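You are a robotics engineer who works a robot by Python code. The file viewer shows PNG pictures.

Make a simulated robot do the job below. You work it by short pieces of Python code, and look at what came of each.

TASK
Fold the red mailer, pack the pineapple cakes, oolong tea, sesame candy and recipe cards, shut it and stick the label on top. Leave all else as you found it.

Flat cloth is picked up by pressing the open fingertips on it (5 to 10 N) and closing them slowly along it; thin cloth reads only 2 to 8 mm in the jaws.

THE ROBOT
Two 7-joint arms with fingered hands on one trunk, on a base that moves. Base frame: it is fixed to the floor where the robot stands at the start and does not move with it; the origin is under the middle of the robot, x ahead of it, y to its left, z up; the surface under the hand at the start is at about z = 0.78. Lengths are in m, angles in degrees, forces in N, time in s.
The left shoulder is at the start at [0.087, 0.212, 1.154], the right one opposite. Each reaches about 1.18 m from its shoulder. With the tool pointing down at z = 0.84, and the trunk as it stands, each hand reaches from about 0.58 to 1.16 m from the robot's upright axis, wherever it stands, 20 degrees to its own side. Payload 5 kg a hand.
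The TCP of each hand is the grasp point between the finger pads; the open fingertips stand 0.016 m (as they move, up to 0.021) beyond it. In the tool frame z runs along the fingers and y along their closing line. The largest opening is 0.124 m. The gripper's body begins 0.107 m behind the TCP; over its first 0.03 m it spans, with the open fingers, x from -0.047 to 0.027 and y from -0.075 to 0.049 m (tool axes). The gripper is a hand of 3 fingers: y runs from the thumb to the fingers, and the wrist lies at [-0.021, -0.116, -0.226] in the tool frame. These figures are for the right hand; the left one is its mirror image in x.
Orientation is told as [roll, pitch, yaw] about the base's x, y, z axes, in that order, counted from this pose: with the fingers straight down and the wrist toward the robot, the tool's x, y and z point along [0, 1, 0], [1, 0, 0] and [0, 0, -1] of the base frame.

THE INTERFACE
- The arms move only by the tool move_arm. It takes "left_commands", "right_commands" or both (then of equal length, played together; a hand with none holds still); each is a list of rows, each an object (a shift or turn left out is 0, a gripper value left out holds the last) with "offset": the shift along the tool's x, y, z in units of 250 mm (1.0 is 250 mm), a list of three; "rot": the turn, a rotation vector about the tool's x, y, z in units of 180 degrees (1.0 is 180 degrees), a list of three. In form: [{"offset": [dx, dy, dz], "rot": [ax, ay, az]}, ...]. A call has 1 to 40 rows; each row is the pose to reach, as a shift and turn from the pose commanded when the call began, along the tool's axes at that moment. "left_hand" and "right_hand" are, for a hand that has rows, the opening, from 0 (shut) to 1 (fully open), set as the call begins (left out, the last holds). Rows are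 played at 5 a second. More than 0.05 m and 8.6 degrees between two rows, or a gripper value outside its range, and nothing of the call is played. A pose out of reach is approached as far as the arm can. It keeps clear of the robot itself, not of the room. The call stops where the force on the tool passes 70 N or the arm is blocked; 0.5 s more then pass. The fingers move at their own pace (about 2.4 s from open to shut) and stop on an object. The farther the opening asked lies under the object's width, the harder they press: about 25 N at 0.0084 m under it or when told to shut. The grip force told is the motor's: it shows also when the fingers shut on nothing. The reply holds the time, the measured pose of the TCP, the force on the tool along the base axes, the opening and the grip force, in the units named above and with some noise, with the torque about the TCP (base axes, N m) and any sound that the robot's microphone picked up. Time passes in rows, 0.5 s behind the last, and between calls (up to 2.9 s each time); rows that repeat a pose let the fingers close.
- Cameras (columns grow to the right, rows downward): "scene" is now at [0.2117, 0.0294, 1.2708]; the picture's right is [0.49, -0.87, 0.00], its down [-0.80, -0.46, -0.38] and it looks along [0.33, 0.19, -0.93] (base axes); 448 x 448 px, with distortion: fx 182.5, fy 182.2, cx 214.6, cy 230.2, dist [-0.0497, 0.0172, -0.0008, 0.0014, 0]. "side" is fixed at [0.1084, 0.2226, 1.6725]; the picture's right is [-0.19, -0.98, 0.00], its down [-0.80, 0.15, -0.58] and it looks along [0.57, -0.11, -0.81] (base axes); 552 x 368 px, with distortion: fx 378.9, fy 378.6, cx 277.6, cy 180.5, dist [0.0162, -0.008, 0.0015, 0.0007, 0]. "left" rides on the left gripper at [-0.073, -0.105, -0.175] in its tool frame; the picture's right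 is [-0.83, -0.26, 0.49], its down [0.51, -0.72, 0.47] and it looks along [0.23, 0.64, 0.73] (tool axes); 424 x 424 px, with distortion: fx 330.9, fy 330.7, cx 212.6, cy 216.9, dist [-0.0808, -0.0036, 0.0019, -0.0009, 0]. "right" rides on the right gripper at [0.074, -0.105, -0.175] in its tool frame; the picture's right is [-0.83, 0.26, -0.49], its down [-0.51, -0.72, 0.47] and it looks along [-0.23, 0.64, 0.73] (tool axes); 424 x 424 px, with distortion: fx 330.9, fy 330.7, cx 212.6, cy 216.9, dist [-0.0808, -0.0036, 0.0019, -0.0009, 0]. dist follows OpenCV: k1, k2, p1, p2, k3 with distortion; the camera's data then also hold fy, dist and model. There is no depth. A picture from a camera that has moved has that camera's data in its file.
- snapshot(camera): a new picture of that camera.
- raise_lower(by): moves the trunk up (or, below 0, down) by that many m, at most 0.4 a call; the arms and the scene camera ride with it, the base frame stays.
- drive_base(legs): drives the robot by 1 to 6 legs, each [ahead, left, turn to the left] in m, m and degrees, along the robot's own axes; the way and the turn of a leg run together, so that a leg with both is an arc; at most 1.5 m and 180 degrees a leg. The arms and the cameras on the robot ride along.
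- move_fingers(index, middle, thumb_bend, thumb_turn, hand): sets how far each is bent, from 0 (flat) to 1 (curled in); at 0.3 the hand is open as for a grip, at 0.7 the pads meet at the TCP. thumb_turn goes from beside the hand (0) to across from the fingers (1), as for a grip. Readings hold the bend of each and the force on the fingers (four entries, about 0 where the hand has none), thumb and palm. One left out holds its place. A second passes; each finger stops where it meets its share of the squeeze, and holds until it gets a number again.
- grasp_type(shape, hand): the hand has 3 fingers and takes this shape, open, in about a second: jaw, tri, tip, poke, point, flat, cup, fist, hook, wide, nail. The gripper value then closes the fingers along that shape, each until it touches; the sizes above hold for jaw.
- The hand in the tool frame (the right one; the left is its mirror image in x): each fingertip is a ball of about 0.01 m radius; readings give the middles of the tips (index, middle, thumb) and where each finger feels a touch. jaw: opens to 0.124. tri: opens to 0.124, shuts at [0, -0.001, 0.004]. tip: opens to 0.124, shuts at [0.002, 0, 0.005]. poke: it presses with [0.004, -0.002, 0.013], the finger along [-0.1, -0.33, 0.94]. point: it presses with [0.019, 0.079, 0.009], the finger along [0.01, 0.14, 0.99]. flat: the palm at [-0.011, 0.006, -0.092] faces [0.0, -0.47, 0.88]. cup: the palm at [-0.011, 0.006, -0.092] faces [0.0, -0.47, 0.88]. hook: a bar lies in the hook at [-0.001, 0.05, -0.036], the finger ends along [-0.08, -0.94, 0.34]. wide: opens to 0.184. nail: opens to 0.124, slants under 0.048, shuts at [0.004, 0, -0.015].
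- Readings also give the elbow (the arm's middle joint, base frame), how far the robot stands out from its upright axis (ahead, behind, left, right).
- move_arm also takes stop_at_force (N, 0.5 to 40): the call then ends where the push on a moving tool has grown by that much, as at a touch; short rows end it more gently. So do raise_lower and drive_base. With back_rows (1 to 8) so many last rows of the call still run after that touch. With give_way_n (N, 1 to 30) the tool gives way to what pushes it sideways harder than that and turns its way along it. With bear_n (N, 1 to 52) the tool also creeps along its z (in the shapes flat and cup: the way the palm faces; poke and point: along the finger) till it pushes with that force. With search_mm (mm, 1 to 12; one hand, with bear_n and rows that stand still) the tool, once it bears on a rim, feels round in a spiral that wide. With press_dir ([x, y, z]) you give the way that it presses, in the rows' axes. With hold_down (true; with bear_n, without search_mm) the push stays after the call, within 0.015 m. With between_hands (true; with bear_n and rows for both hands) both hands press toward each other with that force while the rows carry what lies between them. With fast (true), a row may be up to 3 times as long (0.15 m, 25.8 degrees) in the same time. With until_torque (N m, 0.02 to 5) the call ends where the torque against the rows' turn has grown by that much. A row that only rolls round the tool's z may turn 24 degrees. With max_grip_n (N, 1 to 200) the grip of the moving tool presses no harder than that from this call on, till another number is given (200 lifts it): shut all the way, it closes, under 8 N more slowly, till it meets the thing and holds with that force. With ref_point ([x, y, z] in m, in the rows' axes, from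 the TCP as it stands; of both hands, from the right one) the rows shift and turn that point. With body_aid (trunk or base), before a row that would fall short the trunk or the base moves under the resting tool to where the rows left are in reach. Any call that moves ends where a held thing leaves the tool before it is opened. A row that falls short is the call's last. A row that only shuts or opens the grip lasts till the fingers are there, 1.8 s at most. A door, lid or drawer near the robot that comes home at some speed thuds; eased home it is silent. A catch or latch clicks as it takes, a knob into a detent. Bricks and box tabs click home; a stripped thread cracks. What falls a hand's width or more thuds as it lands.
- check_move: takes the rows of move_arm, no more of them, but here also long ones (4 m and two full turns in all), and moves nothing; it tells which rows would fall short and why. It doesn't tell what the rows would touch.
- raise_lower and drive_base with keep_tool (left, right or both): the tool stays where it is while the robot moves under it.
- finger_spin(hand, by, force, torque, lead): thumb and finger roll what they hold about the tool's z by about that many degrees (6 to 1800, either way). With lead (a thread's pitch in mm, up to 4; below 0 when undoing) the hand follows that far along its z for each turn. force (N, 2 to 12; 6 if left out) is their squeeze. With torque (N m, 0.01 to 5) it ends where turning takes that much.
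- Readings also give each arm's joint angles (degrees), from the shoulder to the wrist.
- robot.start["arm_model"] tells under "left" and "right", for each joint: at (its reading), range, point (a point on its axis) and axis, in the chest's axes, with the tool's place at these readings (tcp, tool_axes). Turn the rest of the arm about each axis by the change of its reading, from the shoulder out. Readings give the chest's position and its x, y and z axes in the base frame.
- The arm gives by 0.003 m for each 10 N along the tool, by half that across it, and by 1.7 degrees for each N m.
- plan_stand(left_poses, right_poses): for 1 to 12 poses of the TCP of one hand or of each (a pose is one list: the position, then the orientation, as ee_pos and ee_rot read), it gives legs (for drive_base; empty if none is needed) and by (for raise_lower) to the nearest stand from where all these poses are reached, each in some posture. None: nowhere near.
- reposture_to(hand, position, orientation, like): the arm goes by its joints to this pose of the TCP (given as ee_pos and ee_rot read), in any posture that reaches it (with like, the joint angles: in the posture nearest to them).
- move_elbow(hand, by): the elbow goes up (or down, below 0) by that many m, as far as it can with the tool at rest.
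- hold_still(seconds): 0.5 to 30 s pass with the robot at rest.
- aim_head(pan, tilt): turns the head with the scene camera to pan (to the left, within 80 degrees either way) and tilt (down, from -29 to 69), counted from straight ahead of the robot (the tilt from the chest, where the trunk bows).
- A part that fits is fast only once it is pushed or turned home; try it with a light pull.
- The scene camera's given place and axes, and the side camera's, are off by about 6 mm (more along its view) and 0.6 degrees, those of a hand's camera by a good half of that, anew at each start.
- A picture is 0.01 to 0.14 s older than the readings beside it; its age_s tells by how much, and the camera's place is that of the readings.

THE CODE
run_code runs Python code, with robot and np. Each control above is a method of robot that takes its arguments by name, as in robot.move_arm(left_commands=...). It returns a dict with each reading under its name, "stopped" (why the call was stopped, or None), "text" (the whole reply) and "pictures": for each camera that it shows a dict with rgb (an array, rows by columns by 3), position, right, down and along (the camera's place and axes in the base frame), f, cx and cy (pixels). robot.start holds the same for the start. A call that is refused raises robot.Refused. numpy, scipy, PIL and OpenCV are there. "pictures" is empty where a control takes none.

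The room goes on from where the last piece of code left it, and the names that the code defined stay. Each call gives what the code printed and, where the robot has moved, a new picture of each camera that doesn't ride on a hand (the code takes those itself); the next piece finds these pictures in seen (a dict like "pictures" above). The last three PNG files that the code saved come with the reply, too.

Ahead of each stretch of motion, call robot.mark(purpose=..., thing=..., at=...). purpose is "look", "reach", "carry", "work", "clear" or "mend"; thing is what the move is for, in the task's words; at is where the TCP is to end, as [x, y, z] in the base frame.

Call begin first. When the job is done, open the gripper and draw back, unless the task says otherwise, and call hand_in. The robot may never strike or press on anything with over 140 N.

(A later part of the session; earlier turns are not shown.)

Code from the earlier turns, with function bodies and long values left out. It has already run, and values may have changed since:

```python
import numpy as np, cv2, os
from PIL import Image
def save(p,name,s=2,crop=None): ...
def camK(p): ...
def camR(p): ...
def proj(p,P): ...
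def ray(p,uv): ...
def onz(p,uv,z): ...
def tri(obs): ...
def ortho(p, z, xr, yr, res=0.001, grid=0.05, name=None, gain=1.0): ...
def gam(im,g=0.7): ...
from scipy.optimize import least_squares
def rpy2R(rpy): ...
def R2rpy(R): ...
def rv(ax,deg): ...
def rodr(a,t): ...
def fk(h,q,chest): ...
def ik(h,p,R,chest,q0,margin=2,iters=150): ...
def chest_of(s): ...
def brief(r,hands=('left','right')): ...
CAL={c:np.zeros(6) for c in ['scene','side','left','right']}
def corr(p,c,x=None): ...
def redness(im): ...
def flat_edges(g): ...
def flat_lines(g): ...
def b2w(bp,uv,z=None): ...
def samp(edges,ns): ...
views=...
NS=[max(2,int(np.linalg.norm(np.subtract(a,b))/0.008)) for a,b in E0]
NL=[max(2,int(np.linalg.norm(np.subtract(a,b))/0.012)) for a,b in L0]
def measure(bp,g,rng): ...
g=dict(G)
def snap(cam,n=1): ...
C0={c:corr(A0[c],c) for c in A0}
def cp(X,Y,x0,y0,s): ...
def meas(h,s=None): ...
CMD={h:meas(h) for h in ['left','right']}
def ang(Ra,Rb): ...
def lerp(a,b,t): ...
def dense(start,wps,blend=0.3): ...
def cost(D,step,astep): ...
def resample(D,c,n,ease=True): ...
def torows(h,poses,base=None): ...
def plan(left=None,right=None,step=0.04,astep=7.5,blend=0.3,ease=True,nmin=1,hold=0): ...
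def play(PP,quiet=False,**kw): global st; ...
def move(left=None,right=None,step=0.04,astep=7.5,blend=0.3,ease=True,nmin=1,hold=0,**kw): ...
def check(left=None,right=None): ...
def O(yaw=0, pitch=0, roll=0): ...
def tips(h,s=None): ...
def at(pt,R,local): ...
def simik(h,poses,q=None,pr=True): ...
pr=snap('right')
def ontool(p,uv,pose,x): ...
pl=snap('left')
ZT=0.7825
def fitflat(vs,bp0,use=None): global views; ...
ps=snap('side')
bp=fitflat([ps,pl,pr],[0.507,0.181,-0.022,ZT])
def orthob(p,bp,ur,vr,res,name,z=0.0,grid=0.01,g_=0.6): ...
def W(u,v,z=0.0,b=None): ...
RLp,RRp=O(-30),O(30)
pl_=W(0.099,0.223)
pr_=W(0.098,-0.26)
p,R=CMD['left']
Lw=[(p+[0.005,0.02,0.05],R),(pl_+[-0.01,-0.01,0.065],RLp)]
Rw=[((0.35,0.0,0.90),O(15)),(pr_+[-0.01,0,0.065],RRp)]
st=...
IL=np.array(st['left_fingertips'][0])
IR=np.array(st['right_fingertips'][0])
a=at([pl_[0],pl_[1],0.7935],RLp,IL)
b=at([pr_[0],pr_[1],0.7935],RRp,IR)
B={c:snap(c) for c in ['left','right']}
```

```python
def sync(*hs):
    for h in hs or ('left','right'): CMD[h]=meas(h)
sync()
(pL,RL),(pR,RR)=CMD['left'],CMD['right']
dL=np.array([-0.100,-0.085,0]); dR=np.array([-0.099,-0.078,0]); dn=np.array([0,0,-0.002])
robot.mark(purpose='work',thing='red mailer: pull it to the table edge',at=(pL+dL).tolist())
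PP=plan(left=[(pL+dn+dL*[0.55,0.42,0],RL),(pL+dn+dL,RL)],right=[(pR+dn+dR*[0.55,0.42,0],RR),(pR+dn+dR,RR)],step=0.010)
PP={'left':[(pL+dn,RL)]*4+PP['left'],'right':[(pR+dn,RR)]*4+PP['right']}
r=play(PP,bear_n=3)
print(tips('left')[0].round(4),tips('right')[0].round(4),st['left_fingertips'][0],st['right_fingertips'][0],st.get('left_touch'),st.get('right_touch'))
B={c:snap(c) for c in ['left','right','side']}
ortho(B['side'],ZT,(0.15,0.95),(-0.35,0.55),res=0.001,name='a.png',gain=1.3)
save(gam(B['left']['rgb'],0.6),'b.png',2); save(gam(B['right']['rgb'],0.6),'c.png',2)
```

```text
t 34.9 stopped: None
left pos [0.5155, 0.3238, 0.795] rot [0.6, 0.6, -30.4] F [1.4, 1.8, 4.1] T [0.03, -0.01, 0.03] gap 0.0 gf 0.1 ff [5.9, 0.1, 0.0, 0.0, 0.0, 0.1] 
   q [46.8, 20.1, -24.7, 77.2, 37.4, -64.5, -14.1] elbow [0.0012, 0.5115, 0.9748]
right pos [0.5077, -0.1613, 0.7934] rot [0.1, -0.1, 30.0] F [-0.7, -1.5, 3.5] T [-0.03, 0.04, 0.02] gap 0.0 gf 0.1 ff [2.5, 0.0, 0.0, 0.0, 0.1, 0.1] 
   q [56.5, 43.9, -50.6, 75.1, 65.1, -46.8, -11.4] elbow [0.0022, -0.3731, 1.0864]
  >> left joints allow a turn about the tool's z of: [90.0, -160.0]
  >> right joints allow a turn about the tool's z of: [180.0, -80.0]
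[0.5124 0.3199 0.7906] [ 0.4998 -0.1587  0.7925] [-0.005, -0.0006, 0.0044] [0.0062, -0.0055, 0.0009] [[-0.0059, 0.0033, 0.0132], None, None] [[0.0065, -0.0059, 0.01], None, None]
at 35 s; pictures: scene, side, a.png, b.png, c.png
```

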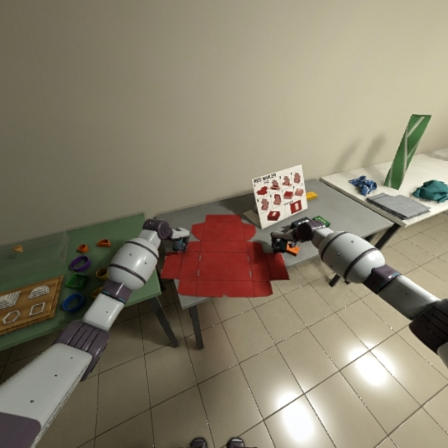

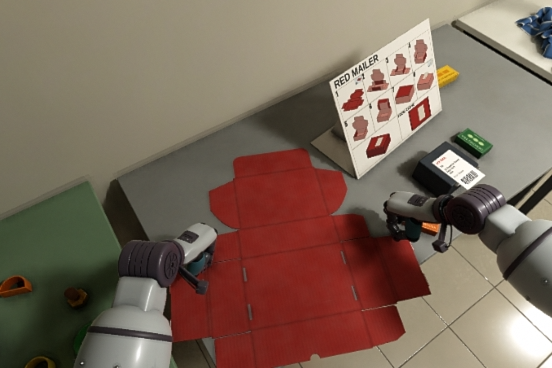

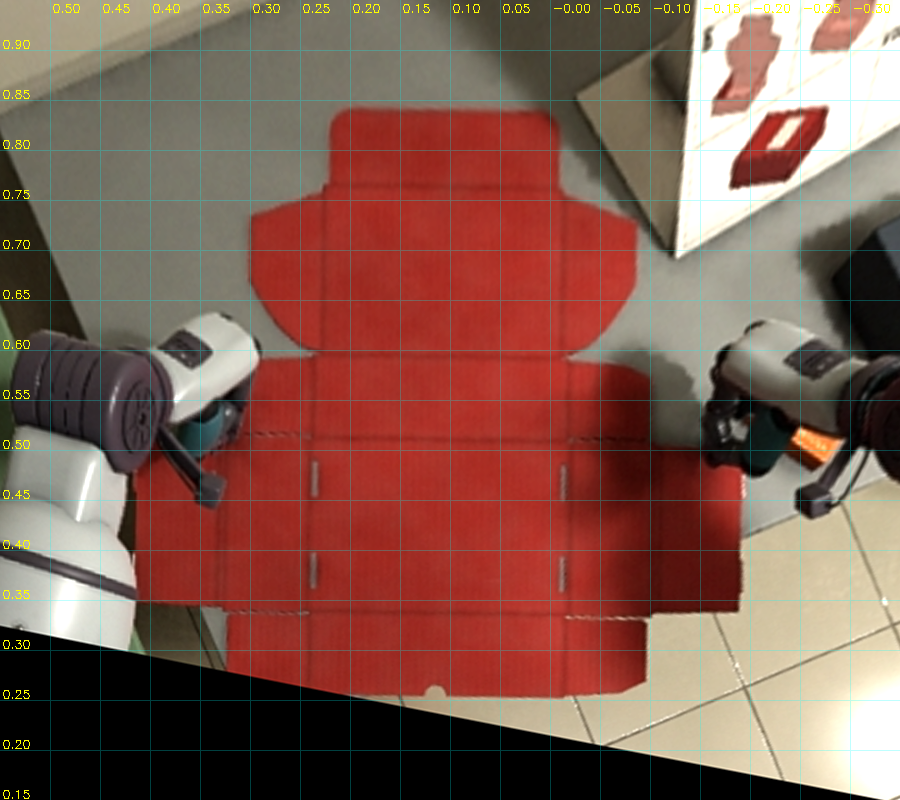

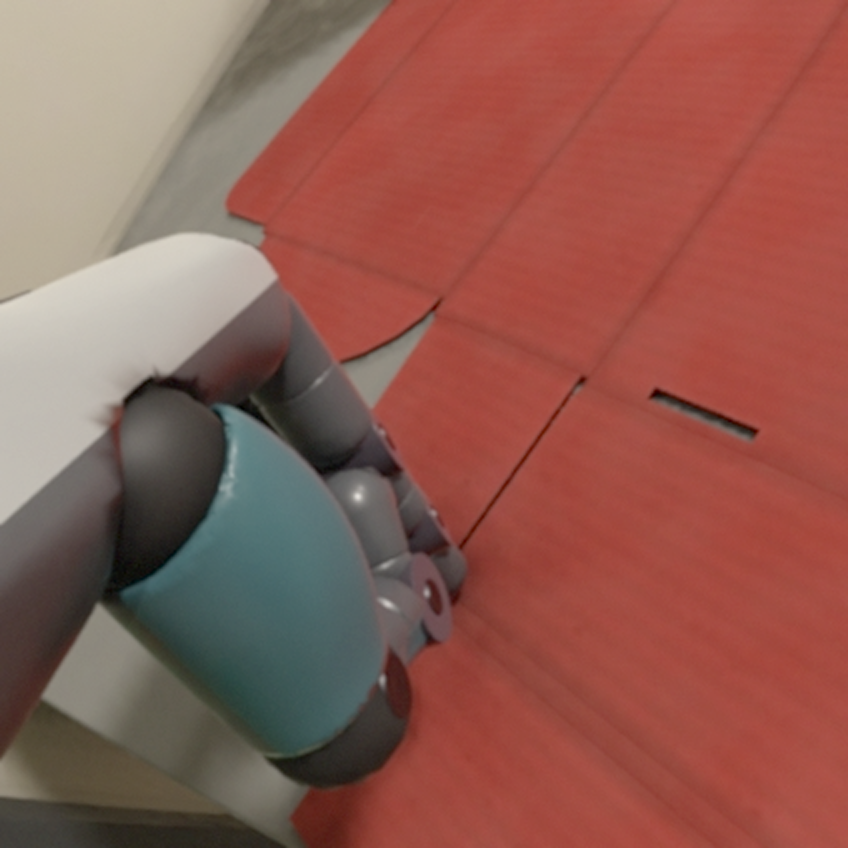

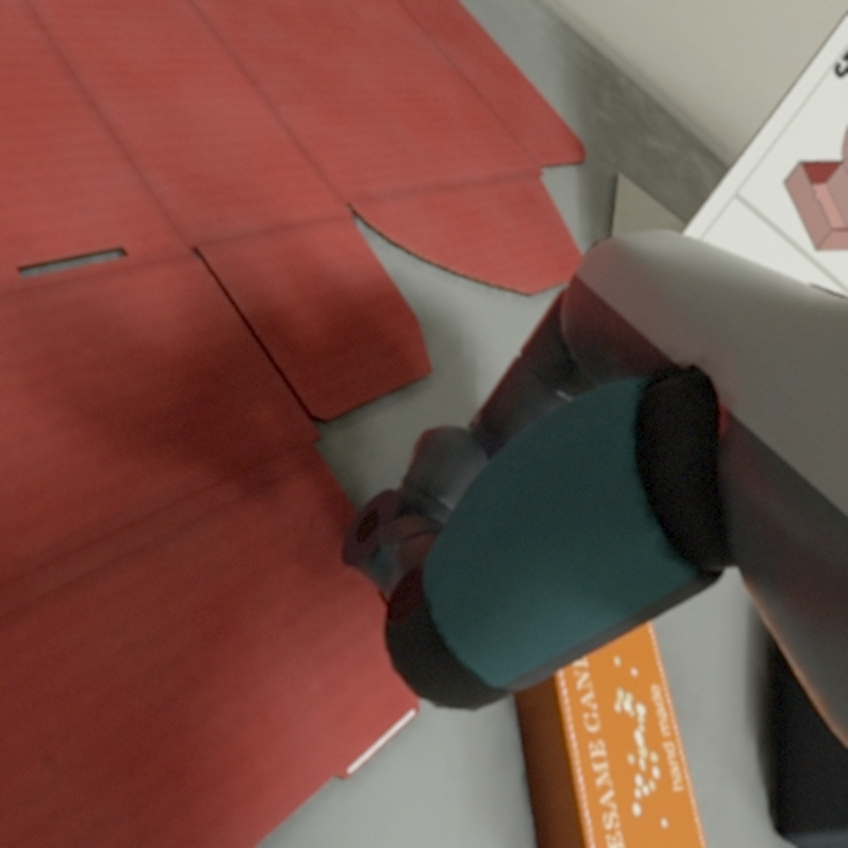

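```python
bp=fitflat([B['side'],B['left'],B['right']],[0.424,0.112,-0.02,ZT])
IL=np.array([-0.0045,0.001,0.004])
RLp=O(-60)
hp=W(0.048,0.0,0.0125)
robot.mark(purpose='reach',thing='red mailer: base and front wall',at=[0.10,0.07,0.77])
(pL,RL),(pR,RR)=CMD['left'],CMD['right']
Lw=[(pL+[0,0,0.04],RL),at(hp+[0,0.02,0.04],RLp,IL),at(hp,RLp,IL)]
Rw=[(pR+[-0.01,0,0.055],RR),((0.16,0.03,0.85),O(5)),((0.10,0.068,0.77),O(0))]
check(Lw,Rw)
r=move(Lw,Rw)
r=play({'left':[CMD['left']]*4},bear_n=10,hold_down=True)
print(tips('left')[0])
r=robot.grasp_type(shape='flat',hand='right'); st=r; print(r['right_fingertips'],r['right_bend'])
```

```text
[212, 82, 71] med 0.2463792340409936 [ 0.4245  0.1115 -0.0144  0.7825] -0.8267065761141639
left : every row is in reach
left fingertips at the last pose, as now bent (base frame): [[0.47, 0.111, 0.793], [0.484, 0.124, 0.854], [0.465, 0.113, 0.847]]
right : every row is in reach
right fingertips at the last pose, as now bent (base frame): [[0.093, 0.073, 0.767], [0.095, 0.055, 0.825], [0.103, 0.09, 0.81]]
t 38.4 stopped: None
left pos [0.4747, 0.1115, 0.7975] rot [0.0, 0.2, -60.0] F [-0.8, 0.1, -0.1] T [0.01, 0.0, 0.03] gap 0.0 gf 0.1 ff [0.0, 0.0, 0.0, 0.1, 0.1, 0.1] 
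   q [52.0, 9.9, -35.4, 73.0, 47.1, -67.8, -32.8] elbow [0.0461, 0.425, 0.9842]
right pos [0.0995, 0.0667, 0.7688] rot [-0.2, 0.3, 0.0] F [0.0, 0.4, -0.3] T [0.0, 0.03, -0.03] gap 0.0 gf 0.0 ff [0.0, 0.0, 0.0, 0.0, 0.0, 0.1] 
   q [20.9, 41.4, -57.5, 132.1, -7.4, -83.1, 67.3] elbow [-0.1995, -0.3594, 0.969]
  >> left joints allow a turn about the tool's z of: [80.0, -120.0]
  >> right joints allow a turn about the tool's z of: [70.0, -300.0]
t 39.4 stopped: None
left pos [0.4737, 0.1138, 0.7986] rot [-0.2, -0.4, -60.1] F [0.0, -2.3, 12.5] T [-0.15, 0.06, 0.02] gap 0.0 gf 0.1 ff [12.3, 0.0, 0.1, 0.0, 0.0, 0.0] 
   q [51.7, 10.0, -35.2, 72.9, 47.5, -67.4, -33.1] elbow [0.043, 0.427, 0.982]
  >> left joints allow a turn about the tool's z of: [80.0, -120.0]
[0.47040935 0.11107548 0.79551964]
[[0.0139, 0.117, -0.0271], [-0.015, 0.1234, -0.0157], [0.0552, 0.0663, -0.0557]] [0.0, 0.05, 0.34, 0.25]
at 40 s; pictures: scene, side
```

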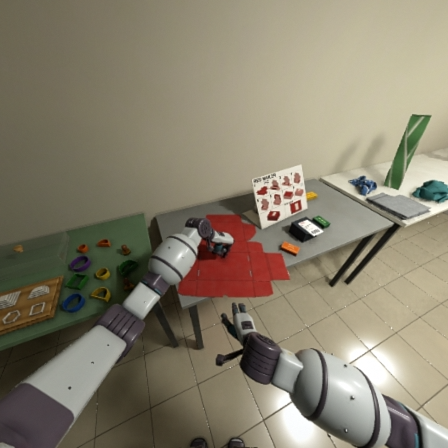

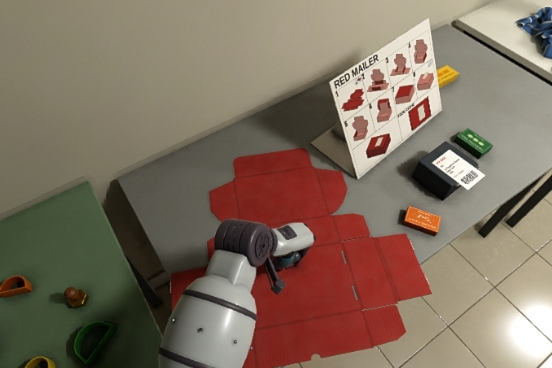

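```python
sync('right')
robot.mark(purpose='reach',thing='red mailer front wall',at=[0.12,0.066,0.732])
r=move(right=[((0.115,0.066,0.732),O(0))],step=0.02)
print(r['right_fingertips'],r['right_bend']); print(tips('right').round(4)); print(tips('left')[0],r['left_ft_force'])
B={c:snap(c) for c in ['left','right']}
save(gam(B['right']['rgb'],0.6),'a.png',2.5); save(gam(B['left']['rgb'],0.6),'b.png',2)
```

```text
t 41.4 stopped: None
right pos [0.1164, 0.0668, 0.7305] rot [-0.2, -0.3, 0.0] F [0.6, -0.1, 0.0] T [-0.02, 0.01, 0.01] gap 0.0 gf 0.1 ff [0.1, 0.0, 0.1, 0.0, 0.0, 0.0] 
   q [21.3, 40.7, -58.2, 126.5, -8.4, -78.1, 68.3] elbow [-0.1949, -0.351, 0.9658]
  >> right joints allow a turn about the tool's z of: [80.0, -300.0]
[[0.0162, 0.1152, -0.0253], [-0.0156, 0.1312, -0.0236], [0.0504, 0.0692, -0.0583]] [0.01, 0.0, 0.7, 0.0]
[[0.2315 0.0831 0.7563]
 [0.2475 0.0513 0.7548]
 [0.1853 0.1174 0.789 ]]
[0.47021404 0.11137813 0.7956123 ] [-2.1, -1.8, 10.2]
at 41 s; pictures: scene, side, a.png, b.png
```

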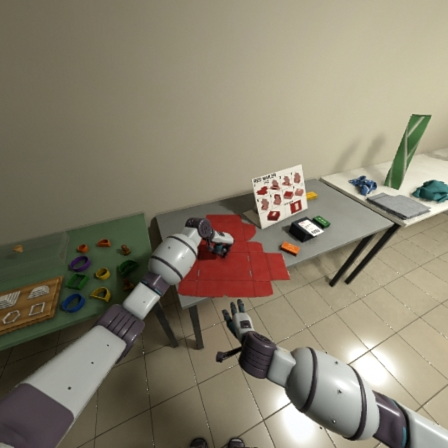

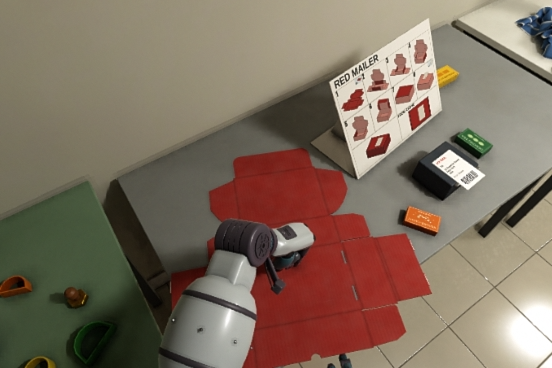

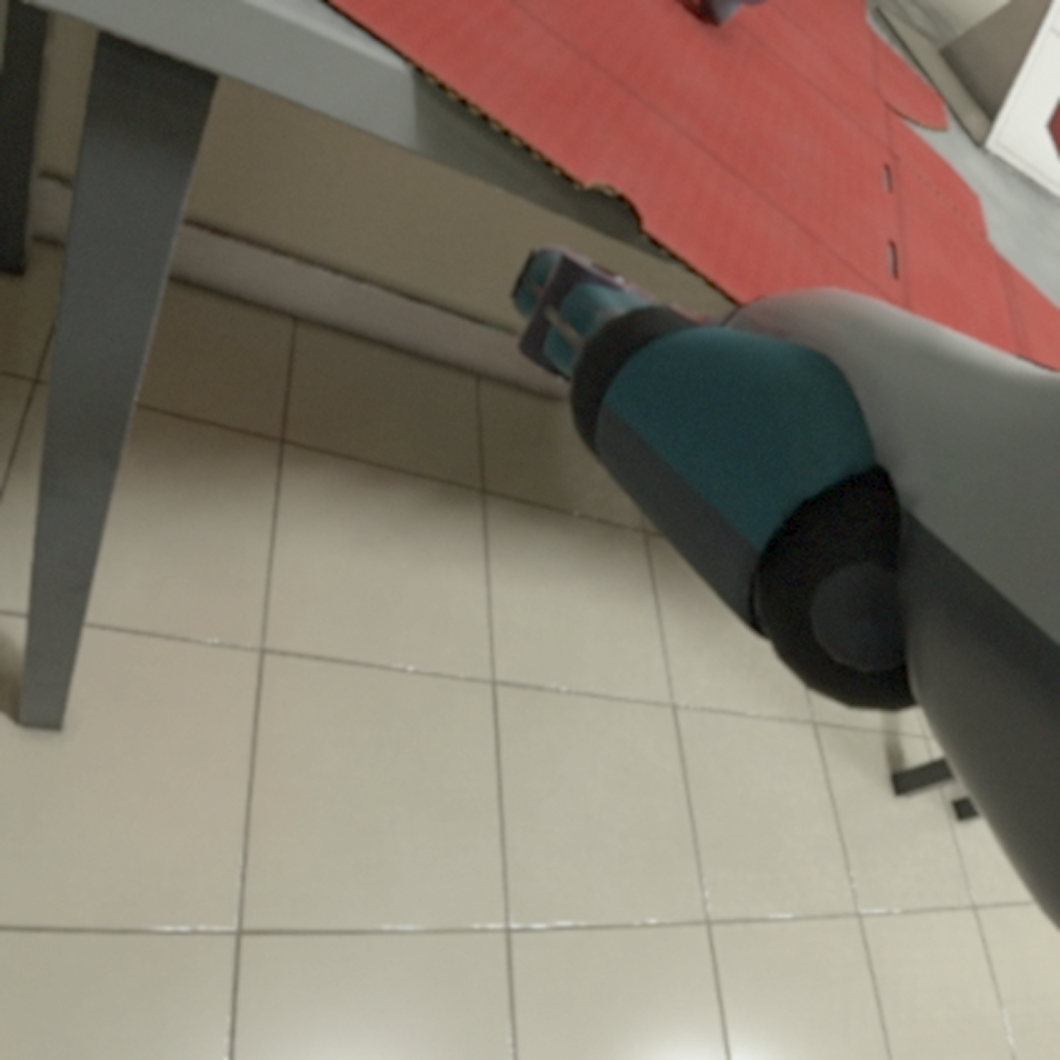

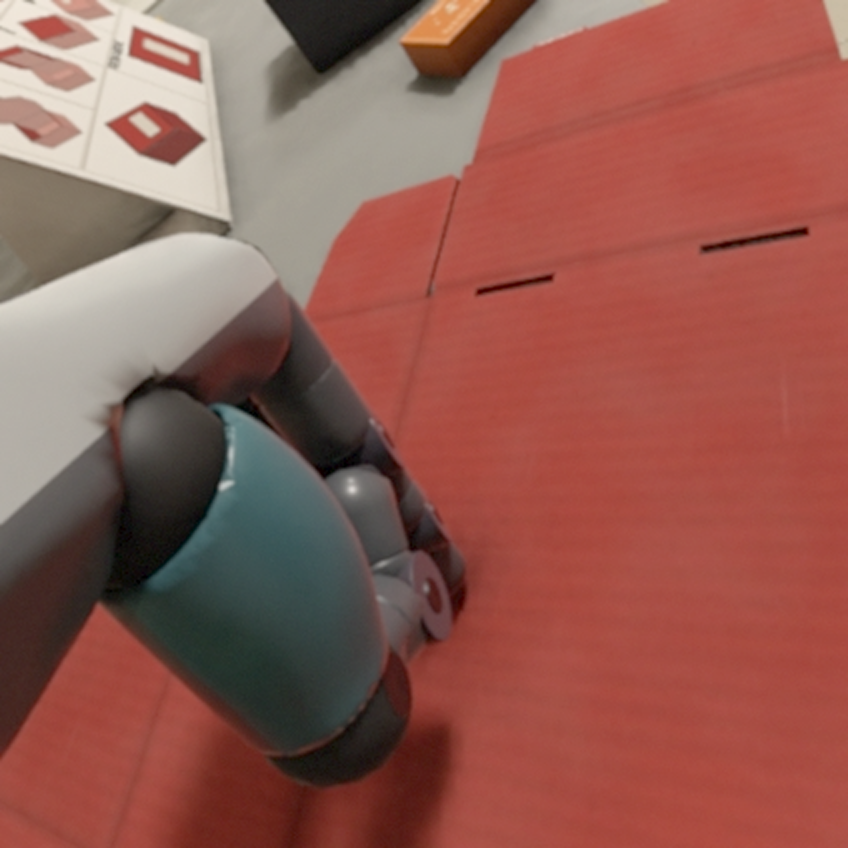

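```python
MF=np.array([-0.0156,0.1312,-0.0236])
Rf=O(0,10)
def fwall(phi,rho=0.06,v=-0.06): return W(-0.0866-rho*np.cos(np.radians(phi)),v,rho*np.sin(np.radians(phi)))
wp=[at((0.268,0.051,0.754),O(0,6),MF),at((0.281,0.051,0.758),Rf,MF)]+[at(fwall(a),Rf,MF) for a in (-8,10,30,50,70,88,101)]
robot.mark(purpose='work',thing='red mailer front wall: fold up',at=wp[-1][0].tolist())
check(right=wp)
r=move(right=wp,step=0.012,hold=3)
print(tips('right').round(4),r.get('right_touch'),r['left_ft_force'],tips('left')[0])
B={c:snap(c) for c in ['left','right','side']}
save(gam(B['right']['rgb'],0.6),'a.png',2); save(gam(B['side']['rgb'],0.7),'b.png',4,(130,130,460,368))
```

```text
right : every row is in reach
right fingertips at the last pose, as now bent (base frame): [[0.333, 0.085, 0.841], [0.349, 0.054, 0.841], [0.282, 0.12, 0.864]]
t 45.7 stopped: None
right pos [0.2215, 0.0679, 0.7948] rot [0.2, -9.9, -0.4] F [-4.0, -1.7, -3.9] T [0.16, 0.06, -0.23] gap 0.0 gf 0.0 ff [0.1, 5.6, 0.0, 0.0, 0.1, 0.1] 
   q [28.2, 38.6, -54.7, 124.6, -9.1, -76.5, 65.8] elbow [-0.1471, -0.3383, 0.968]
  >> right joints allow a turn about the tool's z of: [110.0, -300.0]
[[0.3307 0.0832 0.8396]
 [0.3469 0.0508 0.8414]
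 [0.28   0.1177 0.8643]] [None, [-0.0147, 0.1247, -0.0483], None] [6.2, 4.9, 14.2] [0.47721529 0.10630979 0.80871719]
at 46 s; pictures: scene, side, a.png, b.png
```

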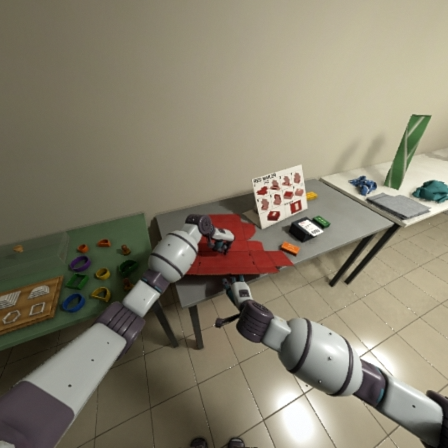

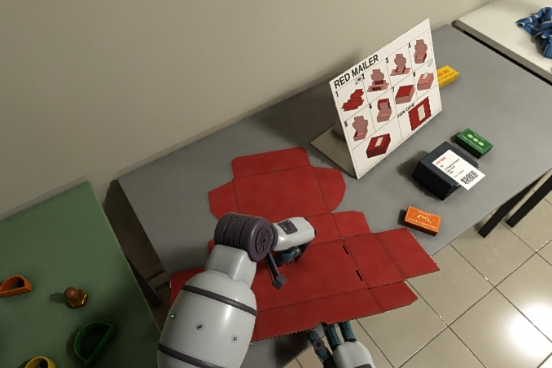

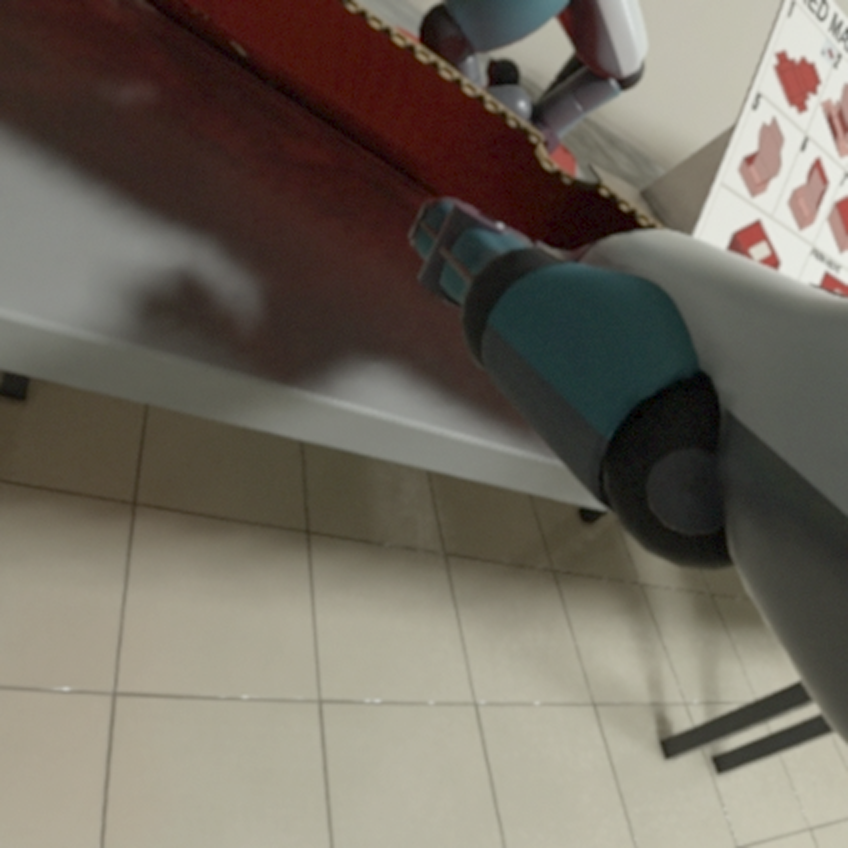

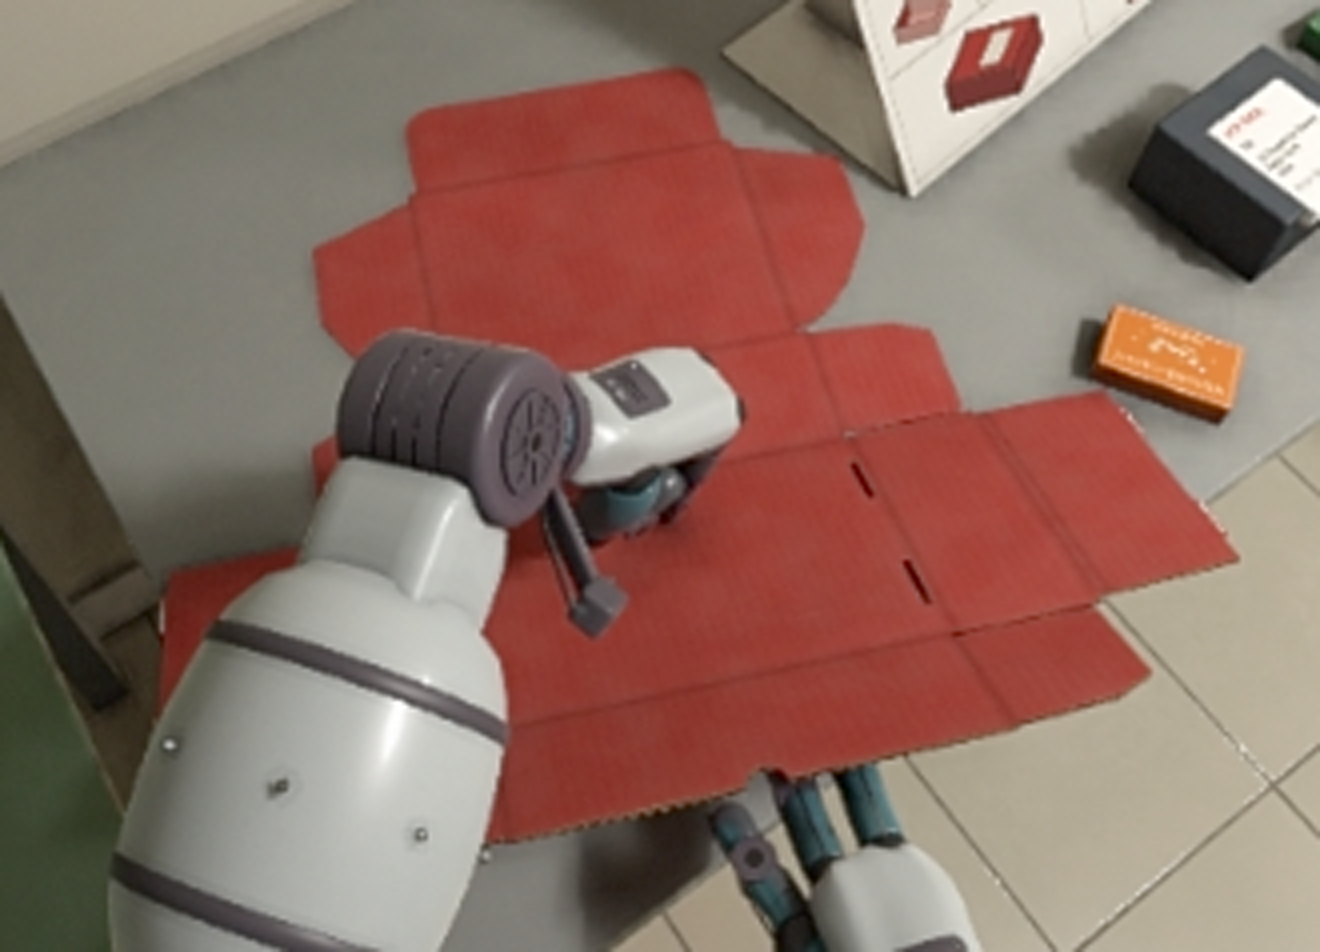

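```python
Wd,Ls,Le,Hh=0.0866,0.1302,0.1273,0.083
def mir(P): return [(u,-v) for u,v in P][::-1]
ear=[(0.0895,Le),(0.0895,0.204),(0.094,0.209),(0.152,0.209),(0.1635,0.186),(0.167,Le)]
wing=[(0.172,0.1195),(0.178,0.140),(0.195,0.162),(0.220,0.181),(0.245,0.1935),(0.305,0.1935),(0.331,0.1195)]
neg=lambda P:[(-u,v) for u,v in P][::-1]
PAN={ # name:(parent,hinge point,hinge axis,polygon)
'base':(None,None,None,[(-Wd,-Ls),(Wd,-Ls),(Wd,Ls),(-Wd,Ls)]),
'F':('base',(-Wd,0),(0,1,0),[(-Wd,Le),(-Wd-Hh,Le),(-Wd-Hh,0.011),(-Wd-Hh+0.011,0),(-Wd-Hh,-0.011),(-Wd-Hh,-Le),(-Wd,-Le)]),
'B':('base',(Wd,0),(0,-1,0),[(Wd,-Le),(Wd+Hh,-Le),(Wd+Hh,Le),(Wd,Le)]),
'eFL':('F',(0,Le),(1,0,0),neg(ear)),'eFR':('F',(0,-Le),(-1,0,0),mir(neg(ear))),
'eBL':('B',(0,Le),(1,0,0),ear),'eBR':('B',(0,-Le),(-1,0,0),mir(ear)),
'Ld':('B',(Wd+Hh,0),(0,-1,0),[(0.1696,-0.1195),(0.339,-0.1195),(0.339,0.1195),(0.1696,0.1195)]),
'WL':('Ld',(0,0.1195),(1,0,0),wing),'WR':('Ld',(0,-0.1195),(-1,0,0),mir(wing)),
'Tk':('Ld',(0.339,0),(0,-1,0),[(0.339,-0.1146),(0.398,-0.1146),(0.410,-0.109),(0.4155,-0.097),(0.4155,0.097),(0.410,0.109),(0.398,0.1146),(0.339,0.1146)])}
for s_,n in ((1,'L'),(-1,'R')):
    f=(lambda P:P) if s_>0 else mir
    PAN['S'+n]=('base',(0,s_*Ls),(s_,0,0),f([(0.0875,Ls),(0.0875,0.2145),(-0.0875,0.2145),(-0.0875,Ls)]))
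    PAN['T'+n]=('S'+n,(0,s_*0.2145),(s_,0,0),f([(0.084,0.2145),(0.084,0.2225),(-0.084,0.2225),(-0.084,0.2145)]))
    PAN['I'+n]=('T'+n,(0,s_*0.2225),(s_,0,0),f([(0.084,0.2225),(0.081,0.3015),(-0.081,0.3015),(-0.084,0.2225)]))
AN={k:0.0 for k in PAN if k!='base'}
BX=dict(x=bp[0],y=bp[1],z=0.7825,yaw=np.degrees(bp[2]),pit=0.0,rol=0.0)
def frames(S):
    R=rv([0,0,1],S['yaw'])@rv([0,1,0],S['pit'])@rv([1,0,0],S['rol']); T={'base':(R,np.array([S['x'],S['y'],S['z']]))}
    for k,(par,hp,ax,poly) in PAN.items():
        if par is None: continue
        Rp,tp=T[par]; Rk=rodr(np.array(ax,float),np.radians(S[k])); h=np.array([hp[0],hp[1],0.0])
        T[k]=(Rp@Rk,Rp@(h-Rk@h)+tp)
    return T
def PT(S,k,u,v,w=0.0):
    R,t=frames(S)[k]; return R@np.array([u,v,w])+t
S={**BX,**AN}
def overlay(p,S,name,s=3,crop=None,g_=0.65,only=None,pts=None,draw=True):
    im=gam(p['rgb'],g_); x0,y0=0,0
    if crop is not None: x0,y0,x1,y1=crop; im=im[y0:y1,x0:x1]
    im=cv2.resize(np.ascontiguousarray(im),None,fx=s,fy=s,interpolation=cv2.INTER_CUBIC); o=im.copy()
    T=frames(S)
    for k,(par,hp,ax,poly) in PAN.items():
        if not draw or (only and k not in only): continue
        R,t=T[k]; P=np.array([(u,v,0) for u,v in poly+poly[:1]])@R.T+t
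        for a,b in zip(P[:-1],P[1:]):
            uv=proj(p,a+(b-a)*np.linspace(0,1,12)[:,None]); ok=uv[:,0]>-900
            q=((uv+0.5-[x0,y0])*s-0.5)
            for i in range(11):
                if ok[i] and ok[i+1]: cv2.line(o,tuple((q[i]*8).astype(int).tolist()),tuple((q[i+1]*8).astype(int).tolist()),(0,255,255),1,cv2.LINE_AA,3)
    if pts is not None:
        for uv in proj(p,pts): cv2.circle(o,tuple(((uv+0.5-[x0,y0])*s).astype(int).tolist()),3,(255,255,0),-1)
    Image.fromarray(cv2.addWeighted(im,0.4,o,0.6,0)).save(name)
def fitS(S,free,obs,extra=None):
    # obs: (picture,(px,py),panel,(u,v)) corner  or (picture,(px,py),panel,(u,v),(u2,v2)) point on that line
    def res(x):
        s=dict(S); s.update(zip(free,x)); T=frames(s); out=[]
        for o in obs:
            R,t=T[o[2]]; P=lambda q:R@np.array([q[0],q[1],q[2] if len(q)>2 else 0])+t
            if len(o)==4: out+=list(proj(o[0],P(o[3]))[0]-np.array(o[1]))
            else:
                n=np.cross(P(o[3])-o[0]['position'],P(o[4])-o[0]['position']); out.append(n@ray(o[0],o[1])[0]/np.linalg.norm(n)*o[0]['f'])
        if extra: out+=list(extra(s))
        return np.array(out)
    r_=least_squares(res,[S[k] for k in free],x_scale=[0.002 if k in('x','y','z') else 1 for k in free],loss='soft_l1')
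    s=dict(S); s.update(zip(free,map(float,r_.x))); print({k:round(s[k],4) for k in free},'res',r_.fun.round(1)); return s
c_=lambda X,Y:cp(X,Y,130,130,4); ps=B['side']
obs=[(ps,c_(848,434),'base',(Wd,-Le-0.002)),(ps,c_(955,635),'base',(-Wd-0.001,-Le-0.002)),(ps,c_(1108,393),'IR',(0.081,-0.3015)),(ps,c_(1240,558),'IR',(-0.081,-0.3015)),
(ps,c_(1150,676),'eFR',(-0.152,-0.209)),(ps,c_(1018,724),'F',(-Wd-Hh,-Le)),(ps,c_(768,768),'F',(-Wd-Hh+0.011,0)),(ps,c_(520,723),'base',(-Wd,0),(-Wd,0.1)),(ps,c_(520,836),'F',(-Wd-Hh,0),(-Wd-Hh,0.1)),
(ps,c_(837,157),'WR',(0.305,-0.1935)),(ps,c_(313,250),'WL',(0.305,0.1935)),(ps,c_(930,329),'eBR',(0.152,-0.209)),(ps,c_(166,574),'IL',(0.081,0.3015)),
(B['right'],cp(350,5,0,0,2),'F',(-Wd-Hh,0),(-Wd-Hh,0.1)),(B['right'],cp(650,220,0,0,2),'F',(-Wd-Hh,0),(-Wd-Hh,0.1))]
S1_=fitS({**S,'F':40,'pit':15,'B':15,'z':0.805},['x','y','z','yaw','pit','rol','F','B','Ld'],obs,extra=lambda s:[(PT(s,'Tk',0.4155,0)[2]-ZT)*500,s['Ld']/5])
print([PT(S1_,'base',u,v).round(3) for u in(-Wd,Wd) for v in (-Ls,Ls)])
overlay(ps,S1_,'a.png',4,(130,130,460,368)); overlay(B['left'],S1_,'b.png',2)
```

```text
{'x': 0.4358, 'y': 0.1042, 'z': 0.8204, 'yaw': 0.8101, 'pit': 23.8466, 'rol': -0.1018, 'F': 12.0299, 'B': 22.3358, 'Ld': 1.3232} res [-0.1  0.1 -0.1 -0.7 -1.2 -0.7  0.4  0.9  0.7 -1.1 -0.4  0.7 -1.6 -0.1
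  0.3  0.5  0.7  0.1 -0.1 -0.   0.2 -0.2  1.2  0.3 -1.   1.  -0.   0.3]
[array([ 0.358, -0.027,  0.856]), array([0.355, 0.233, 0.855]), array([ 0.517, -0.025,  0.786]), array([0.513, 0.235, 0.785])]
at 46 s; pictures: a.png, b.png
```

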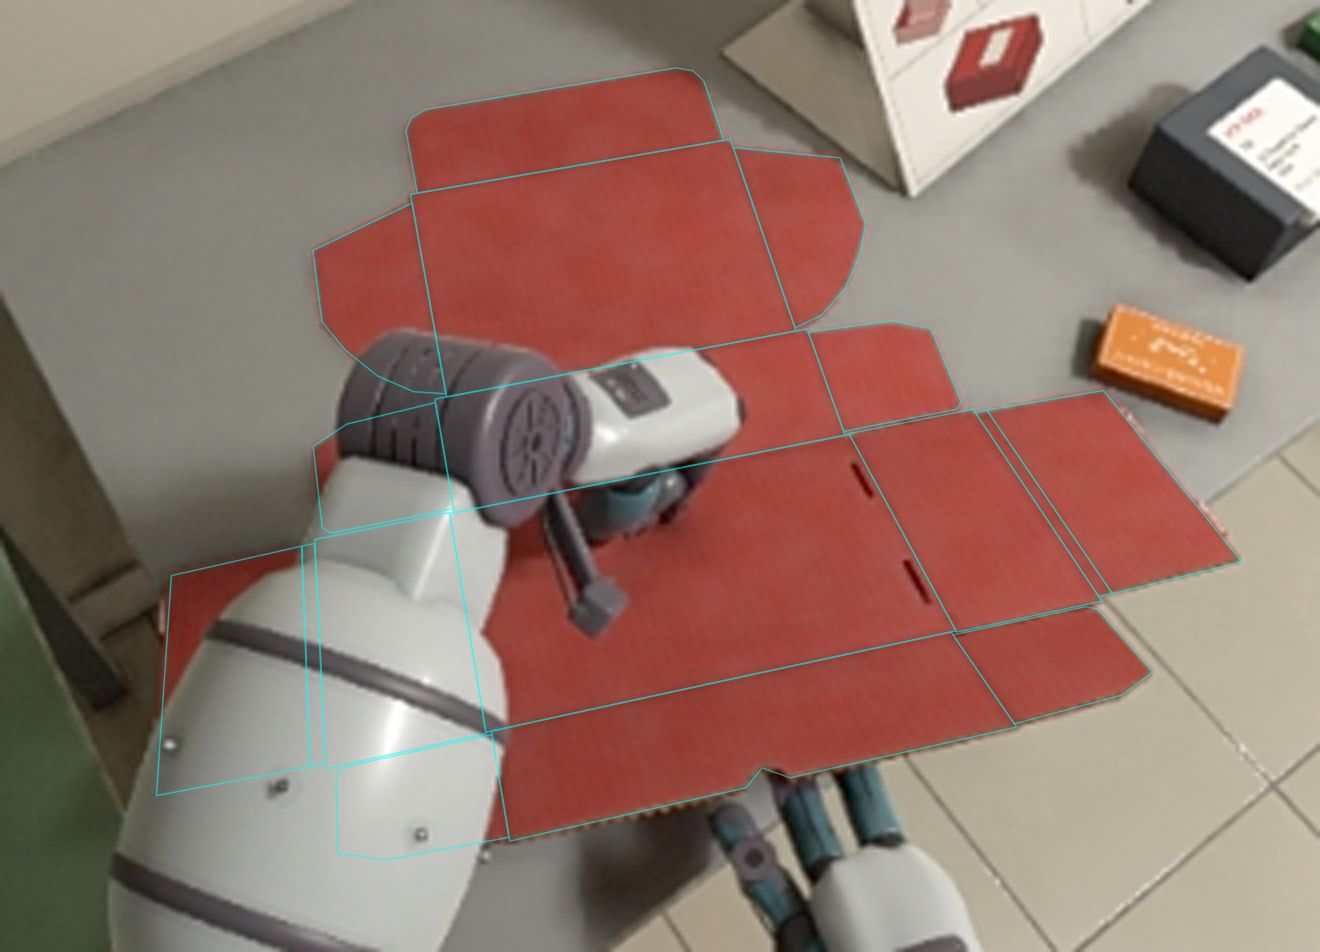

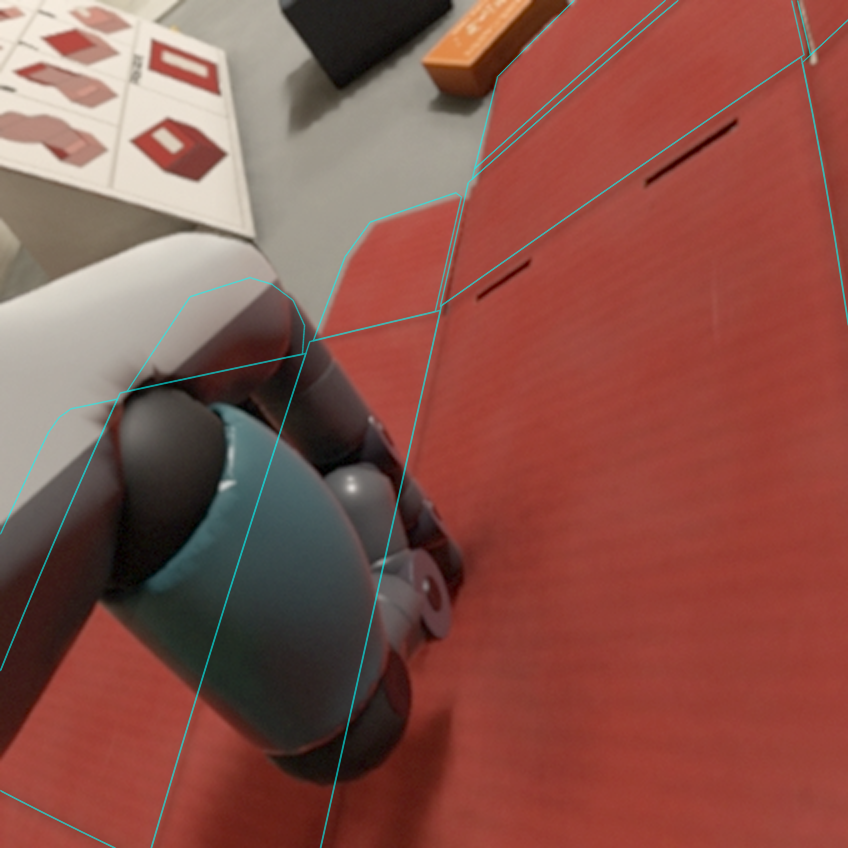

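```python
S=S1_
def arm_spheres(h,pose,q0=None,shape='poke'):
    q,e,pts=ik(h,pose[0],pose[1],chest_of(st),np.array(st[h+'_joint angles']) if q0 is None else q0)
    p,R=pose; m=np.array([-1,1,1]) if h=='left' else np.ones(3); _,_,_,axs=fk(h,q,chest_of(st))
    w=pts[5]; d=-axs[4] if (pts[4]-w)@axs[4]<0 else axs[4]
    sp=[('wrist',w,0.06),('ball',w+d*0.16,0.088),('ball2',w+d*0.20,0.085),('fore',w+d*0.32,0.05),('elbow',pts[3],0.065)]
    for n,l,r_ in [('cam',(0.074,-0.105,-0.175),0.022),('body1',(-0.01,-0.045,-0.13),0.04),('body2',(-0.008,0.01,-0.10),0.036),('body3',(-0.018,-0.08,-0.18),0.045),('thumbbase',(0.0,-0.045,-0.085),0.024)]:
        sp.append((n,p+R@(np.array(l)*m),r_))
    return sp,q,e
def panel_pts(S,res=0.01,only=None):
    T=frames(S); out={}
    for k,(par,hp,ax,poly) in PAN.items():
        if only and k not in only: continue
        P=np.array(poly,np.float32); lo,hi=P.min(0),P.max(0)
        g_=[(u,v) for u in np.linspace(lo[0],hi[0],int((hi[0]-lo[0])/res)+2) for v in np.linspace(lo[1],hi[1],int((hi[1]-lo[1])/res)+2) if cv2.pointPolygonTest(P*1000,(float(u*1000),float(v*1000)),True)>-0.5]
        g_=np.array(g_+poly); out[k]=np.c_[g_,np.zeros(len(g_))]@T[k][0].T+T[k][1]
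    return out
def clear(sp,S,thr=0.03):
    pp=panel_pts(S); out=[]
    for n,c,r_ in sp:
        for k,P in pp.items():
            d=np.linalg.norm(P-c,axis=1).min()-r_
            if d<thr: out.append((n,k,round(float(d),3)))
    return out
sp,q,e=arm_spheres('left',meas('left')); print([(n,c.round(3)) for n,c,r_ in sp[:5]],clear(sp,S))
im=gam(ps['rgb'],0.7); im=cv2.resize(im,None,fx=2.5,fy=2.5,interpolation=cv2.INTER_CUBIC)
for h in ['left','right']:
  for n,c,r_ in arm_spheres(h,meas(h))[0]:
    uv=proj(ps,c)[0]; cv2.circle(im,tuple((uv*2.5).astype(int).tolist()),int(r_*ps['f']/((c-ps['position'])@ps['along'])*2.5),(0,255,255),1)
Image.fromarray(im).save('a.png')
hinge=PT(S,'base',Wd,0)
def tilt(S,a):
    s=dict(S); s['pit']=a; s['B']=a; s['x']=s['y']=s['z']=0; d=hinge-[0,0,0.002]-PT(s,'base',Wd,0); s['x'],s['y'],s['z']=d; return s
for yaw,pit in [(-60,0),(-80,0),(-80,-12)]:
    pose=at((0.545,0.215,0.794),O(yaw,pit),IL); sp,q,e=arm_spheres('left',pose)
    for a in (36,42,48): print(yaw,pit,a,q.round(),round(e,4),clear(sp,tilt(S,a)))
```

```text
[('wrist', array([0.437, 0.224, 1.038])), ('ball', array([0.3  , 0.302, 1.008])), ('ball2', array([0.266, 0.322, 1.   ])), ('fore', array([0.164, 0.38 , 0.978])), ('elbow', array([0.047, 0.427, 0.986]))] [('ball', 'eFL', 0.021), ('ball2', 'eFL', 0.024)]
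-60 0 36 [ 59.  13. -31.  58.  56. -67. -47.] 0.0 [('ball', 'eFL', 0.02), ('ball2', 'eFL', 0.026)]
-60 0 42 [ 59.  13. -31.  58.  56. -67. -47.] 0.0 [('ball', 'eFL', 0.003), ('ball2', 'eFL', 0.017)]
-60 0 48 [ 59.  13. -31.  58.  56. -67. -47.] 0.0 [('ball', 'eFL', -0.008), ('ball', 'IL', 0.028), ('ball2', 'eFL', 0.015)]
-80 0 36 [ 65.  10. -34.  45.  66. -74. -71.] 0.0001 []
-80 0 42 [ 65.  10. -34.  45.  66. -74. -71.] 0.0001 [('ball', 'eFL', 0.023), ('ball2', 'eFL', 0.022)]
-80 0 48 [ 65.  10. -34.  45.  66. -74. -71.] 0.0001 [('ball', 'eFL', 0.004), ('ball2', 'eFL', 0.01)]
-80 -12 36 [ 69.   8. -39.  44.  57. -77. -64.] 0.0 []
-80 -12 42 [ 69.   8. -39.  44.  57. -77. -64.] 0.0 [('ball', 'eFL', 0.029), ('ball2', 'eFL', 0.022)]
-80 -12 48 [ 69.   8. -39.  44.  57. -77. -64.] 0.0 [('ball', 'eFL', 0.006), ('ball2', 'eFL', 0.004)]
at 46 s; pictures: a.png
```

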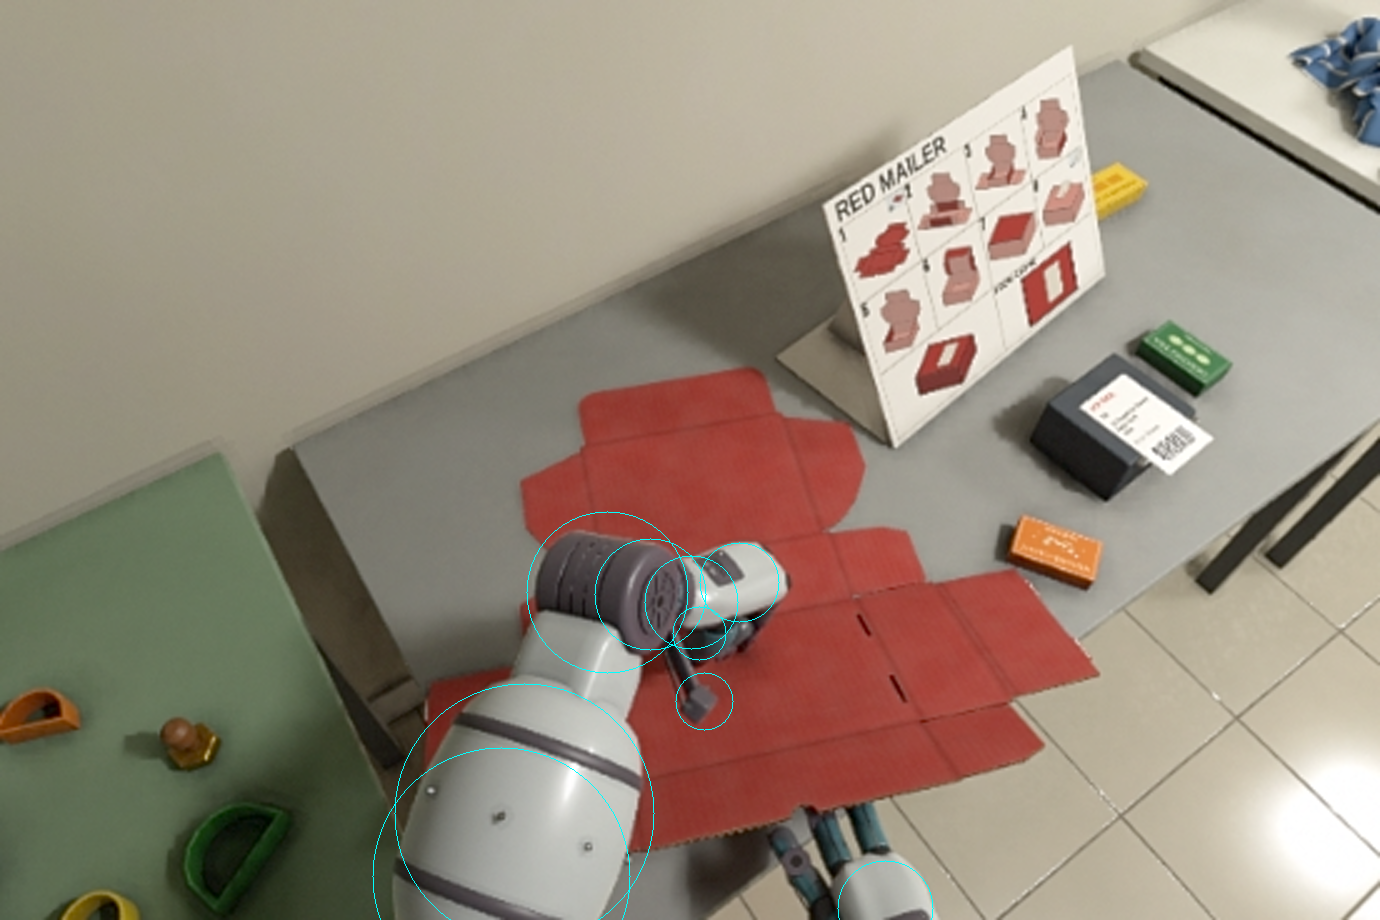

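```python
sync('left')
ILn=np.array(st['left_fingertips'][0]); print(ILn)
wp=[at((0.512,0.15,0.795),O(-68),ILn),at((0.545,0.212,0.7945),O(-80),ILn)]
robot.mark(purpose='work',thing='red mailer back wall: hold it flat',at=wp[-1][0].tolist())
r=move(left=wp,step=0.014,hold=1,bear_n=10,hold_down=True)
print(tips('left')[0],st['right_ft_force'])
def btip(a,rad=0.157): return (0.515-rad*np.cos(np.radians(a-4.6)),0.056,0.783+rad*np.sin(np.radians(a-4.6)))
wp=[at(btip(30,0.168),Rf,MF),at(btip(38),Rf,MF),at(btip(46),Rf,MF)]
robot.mark(purpose='work',thing='red mailer back crease: fold',at=wp[-1][0].tolist())
r=move(right=wp,step=0.012,hold=3)
print(tips('right').round(4),r.get('right_touch'),r['left_ft_force'],tips('left')[0])
B={c:snap(c) for c in ['left','right','side']}
overlay(B['side'],tilt(S,46),'a.png',4,(130,130,460,368)); overlay(B['left'],tilt(S,46),'b.png',2)
```

```text
[-0.0041  0.0044  0.0051]
t 48.6 stopped: None
left pos [0.5466, 0.2106, 0.8025] rot [-0.5, 0.2, -80.2] F [-0.8, -0.9, 4.1] T [-0.05, 0.01, -0.01] gap 0.0 gf 0.1 ff [3.7, 0.0, 0.0, 0.1, 0.1, 0.0] 
   q [65.2, 9.6, -32.7, 46.0, 64.9, -75.3, -69.8] elbow [0.1195, 0.4245, 1.0618]
  >> left joints allow a turn about the tool's z of: [20.0, -180.0]
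[0.54352977 0.20694316 0.79702084] [0.0, 0.1, -0.6]
t 51.1 stopped: None
right pos [0.2723, 0.0729, 0.8411] rot [0.0, -10.0, -0.1] F [-1.8, 0.1, -1.6] T [-0.03, -0.01, 0.03] gap 0.0 gf 0.0 ff [0.1, 1.8, 0.0, 0.0, 0.0, 0.1] 
   q [34.3, 36.9, -52.3, 123.6, -2.4, -79.2, 61.6] elbow [-0.1025, -0.3259, 0.9745]
  >> right joints allow a turn about the tool's z of: [100.0, -280.0]
[[0.3814 0.0889 0.886 ]
 [0.3966 0.0575 0.8888]
 [0.3304 0.1232 0.9105]] [None, [-0.0097, 0.138, -0.0316], None] [1.3, -2.8, 9.8] [0.54394545 0.21033291 0.79361892]
at 51 s; pictures: scene, side, a.png, b.png
```

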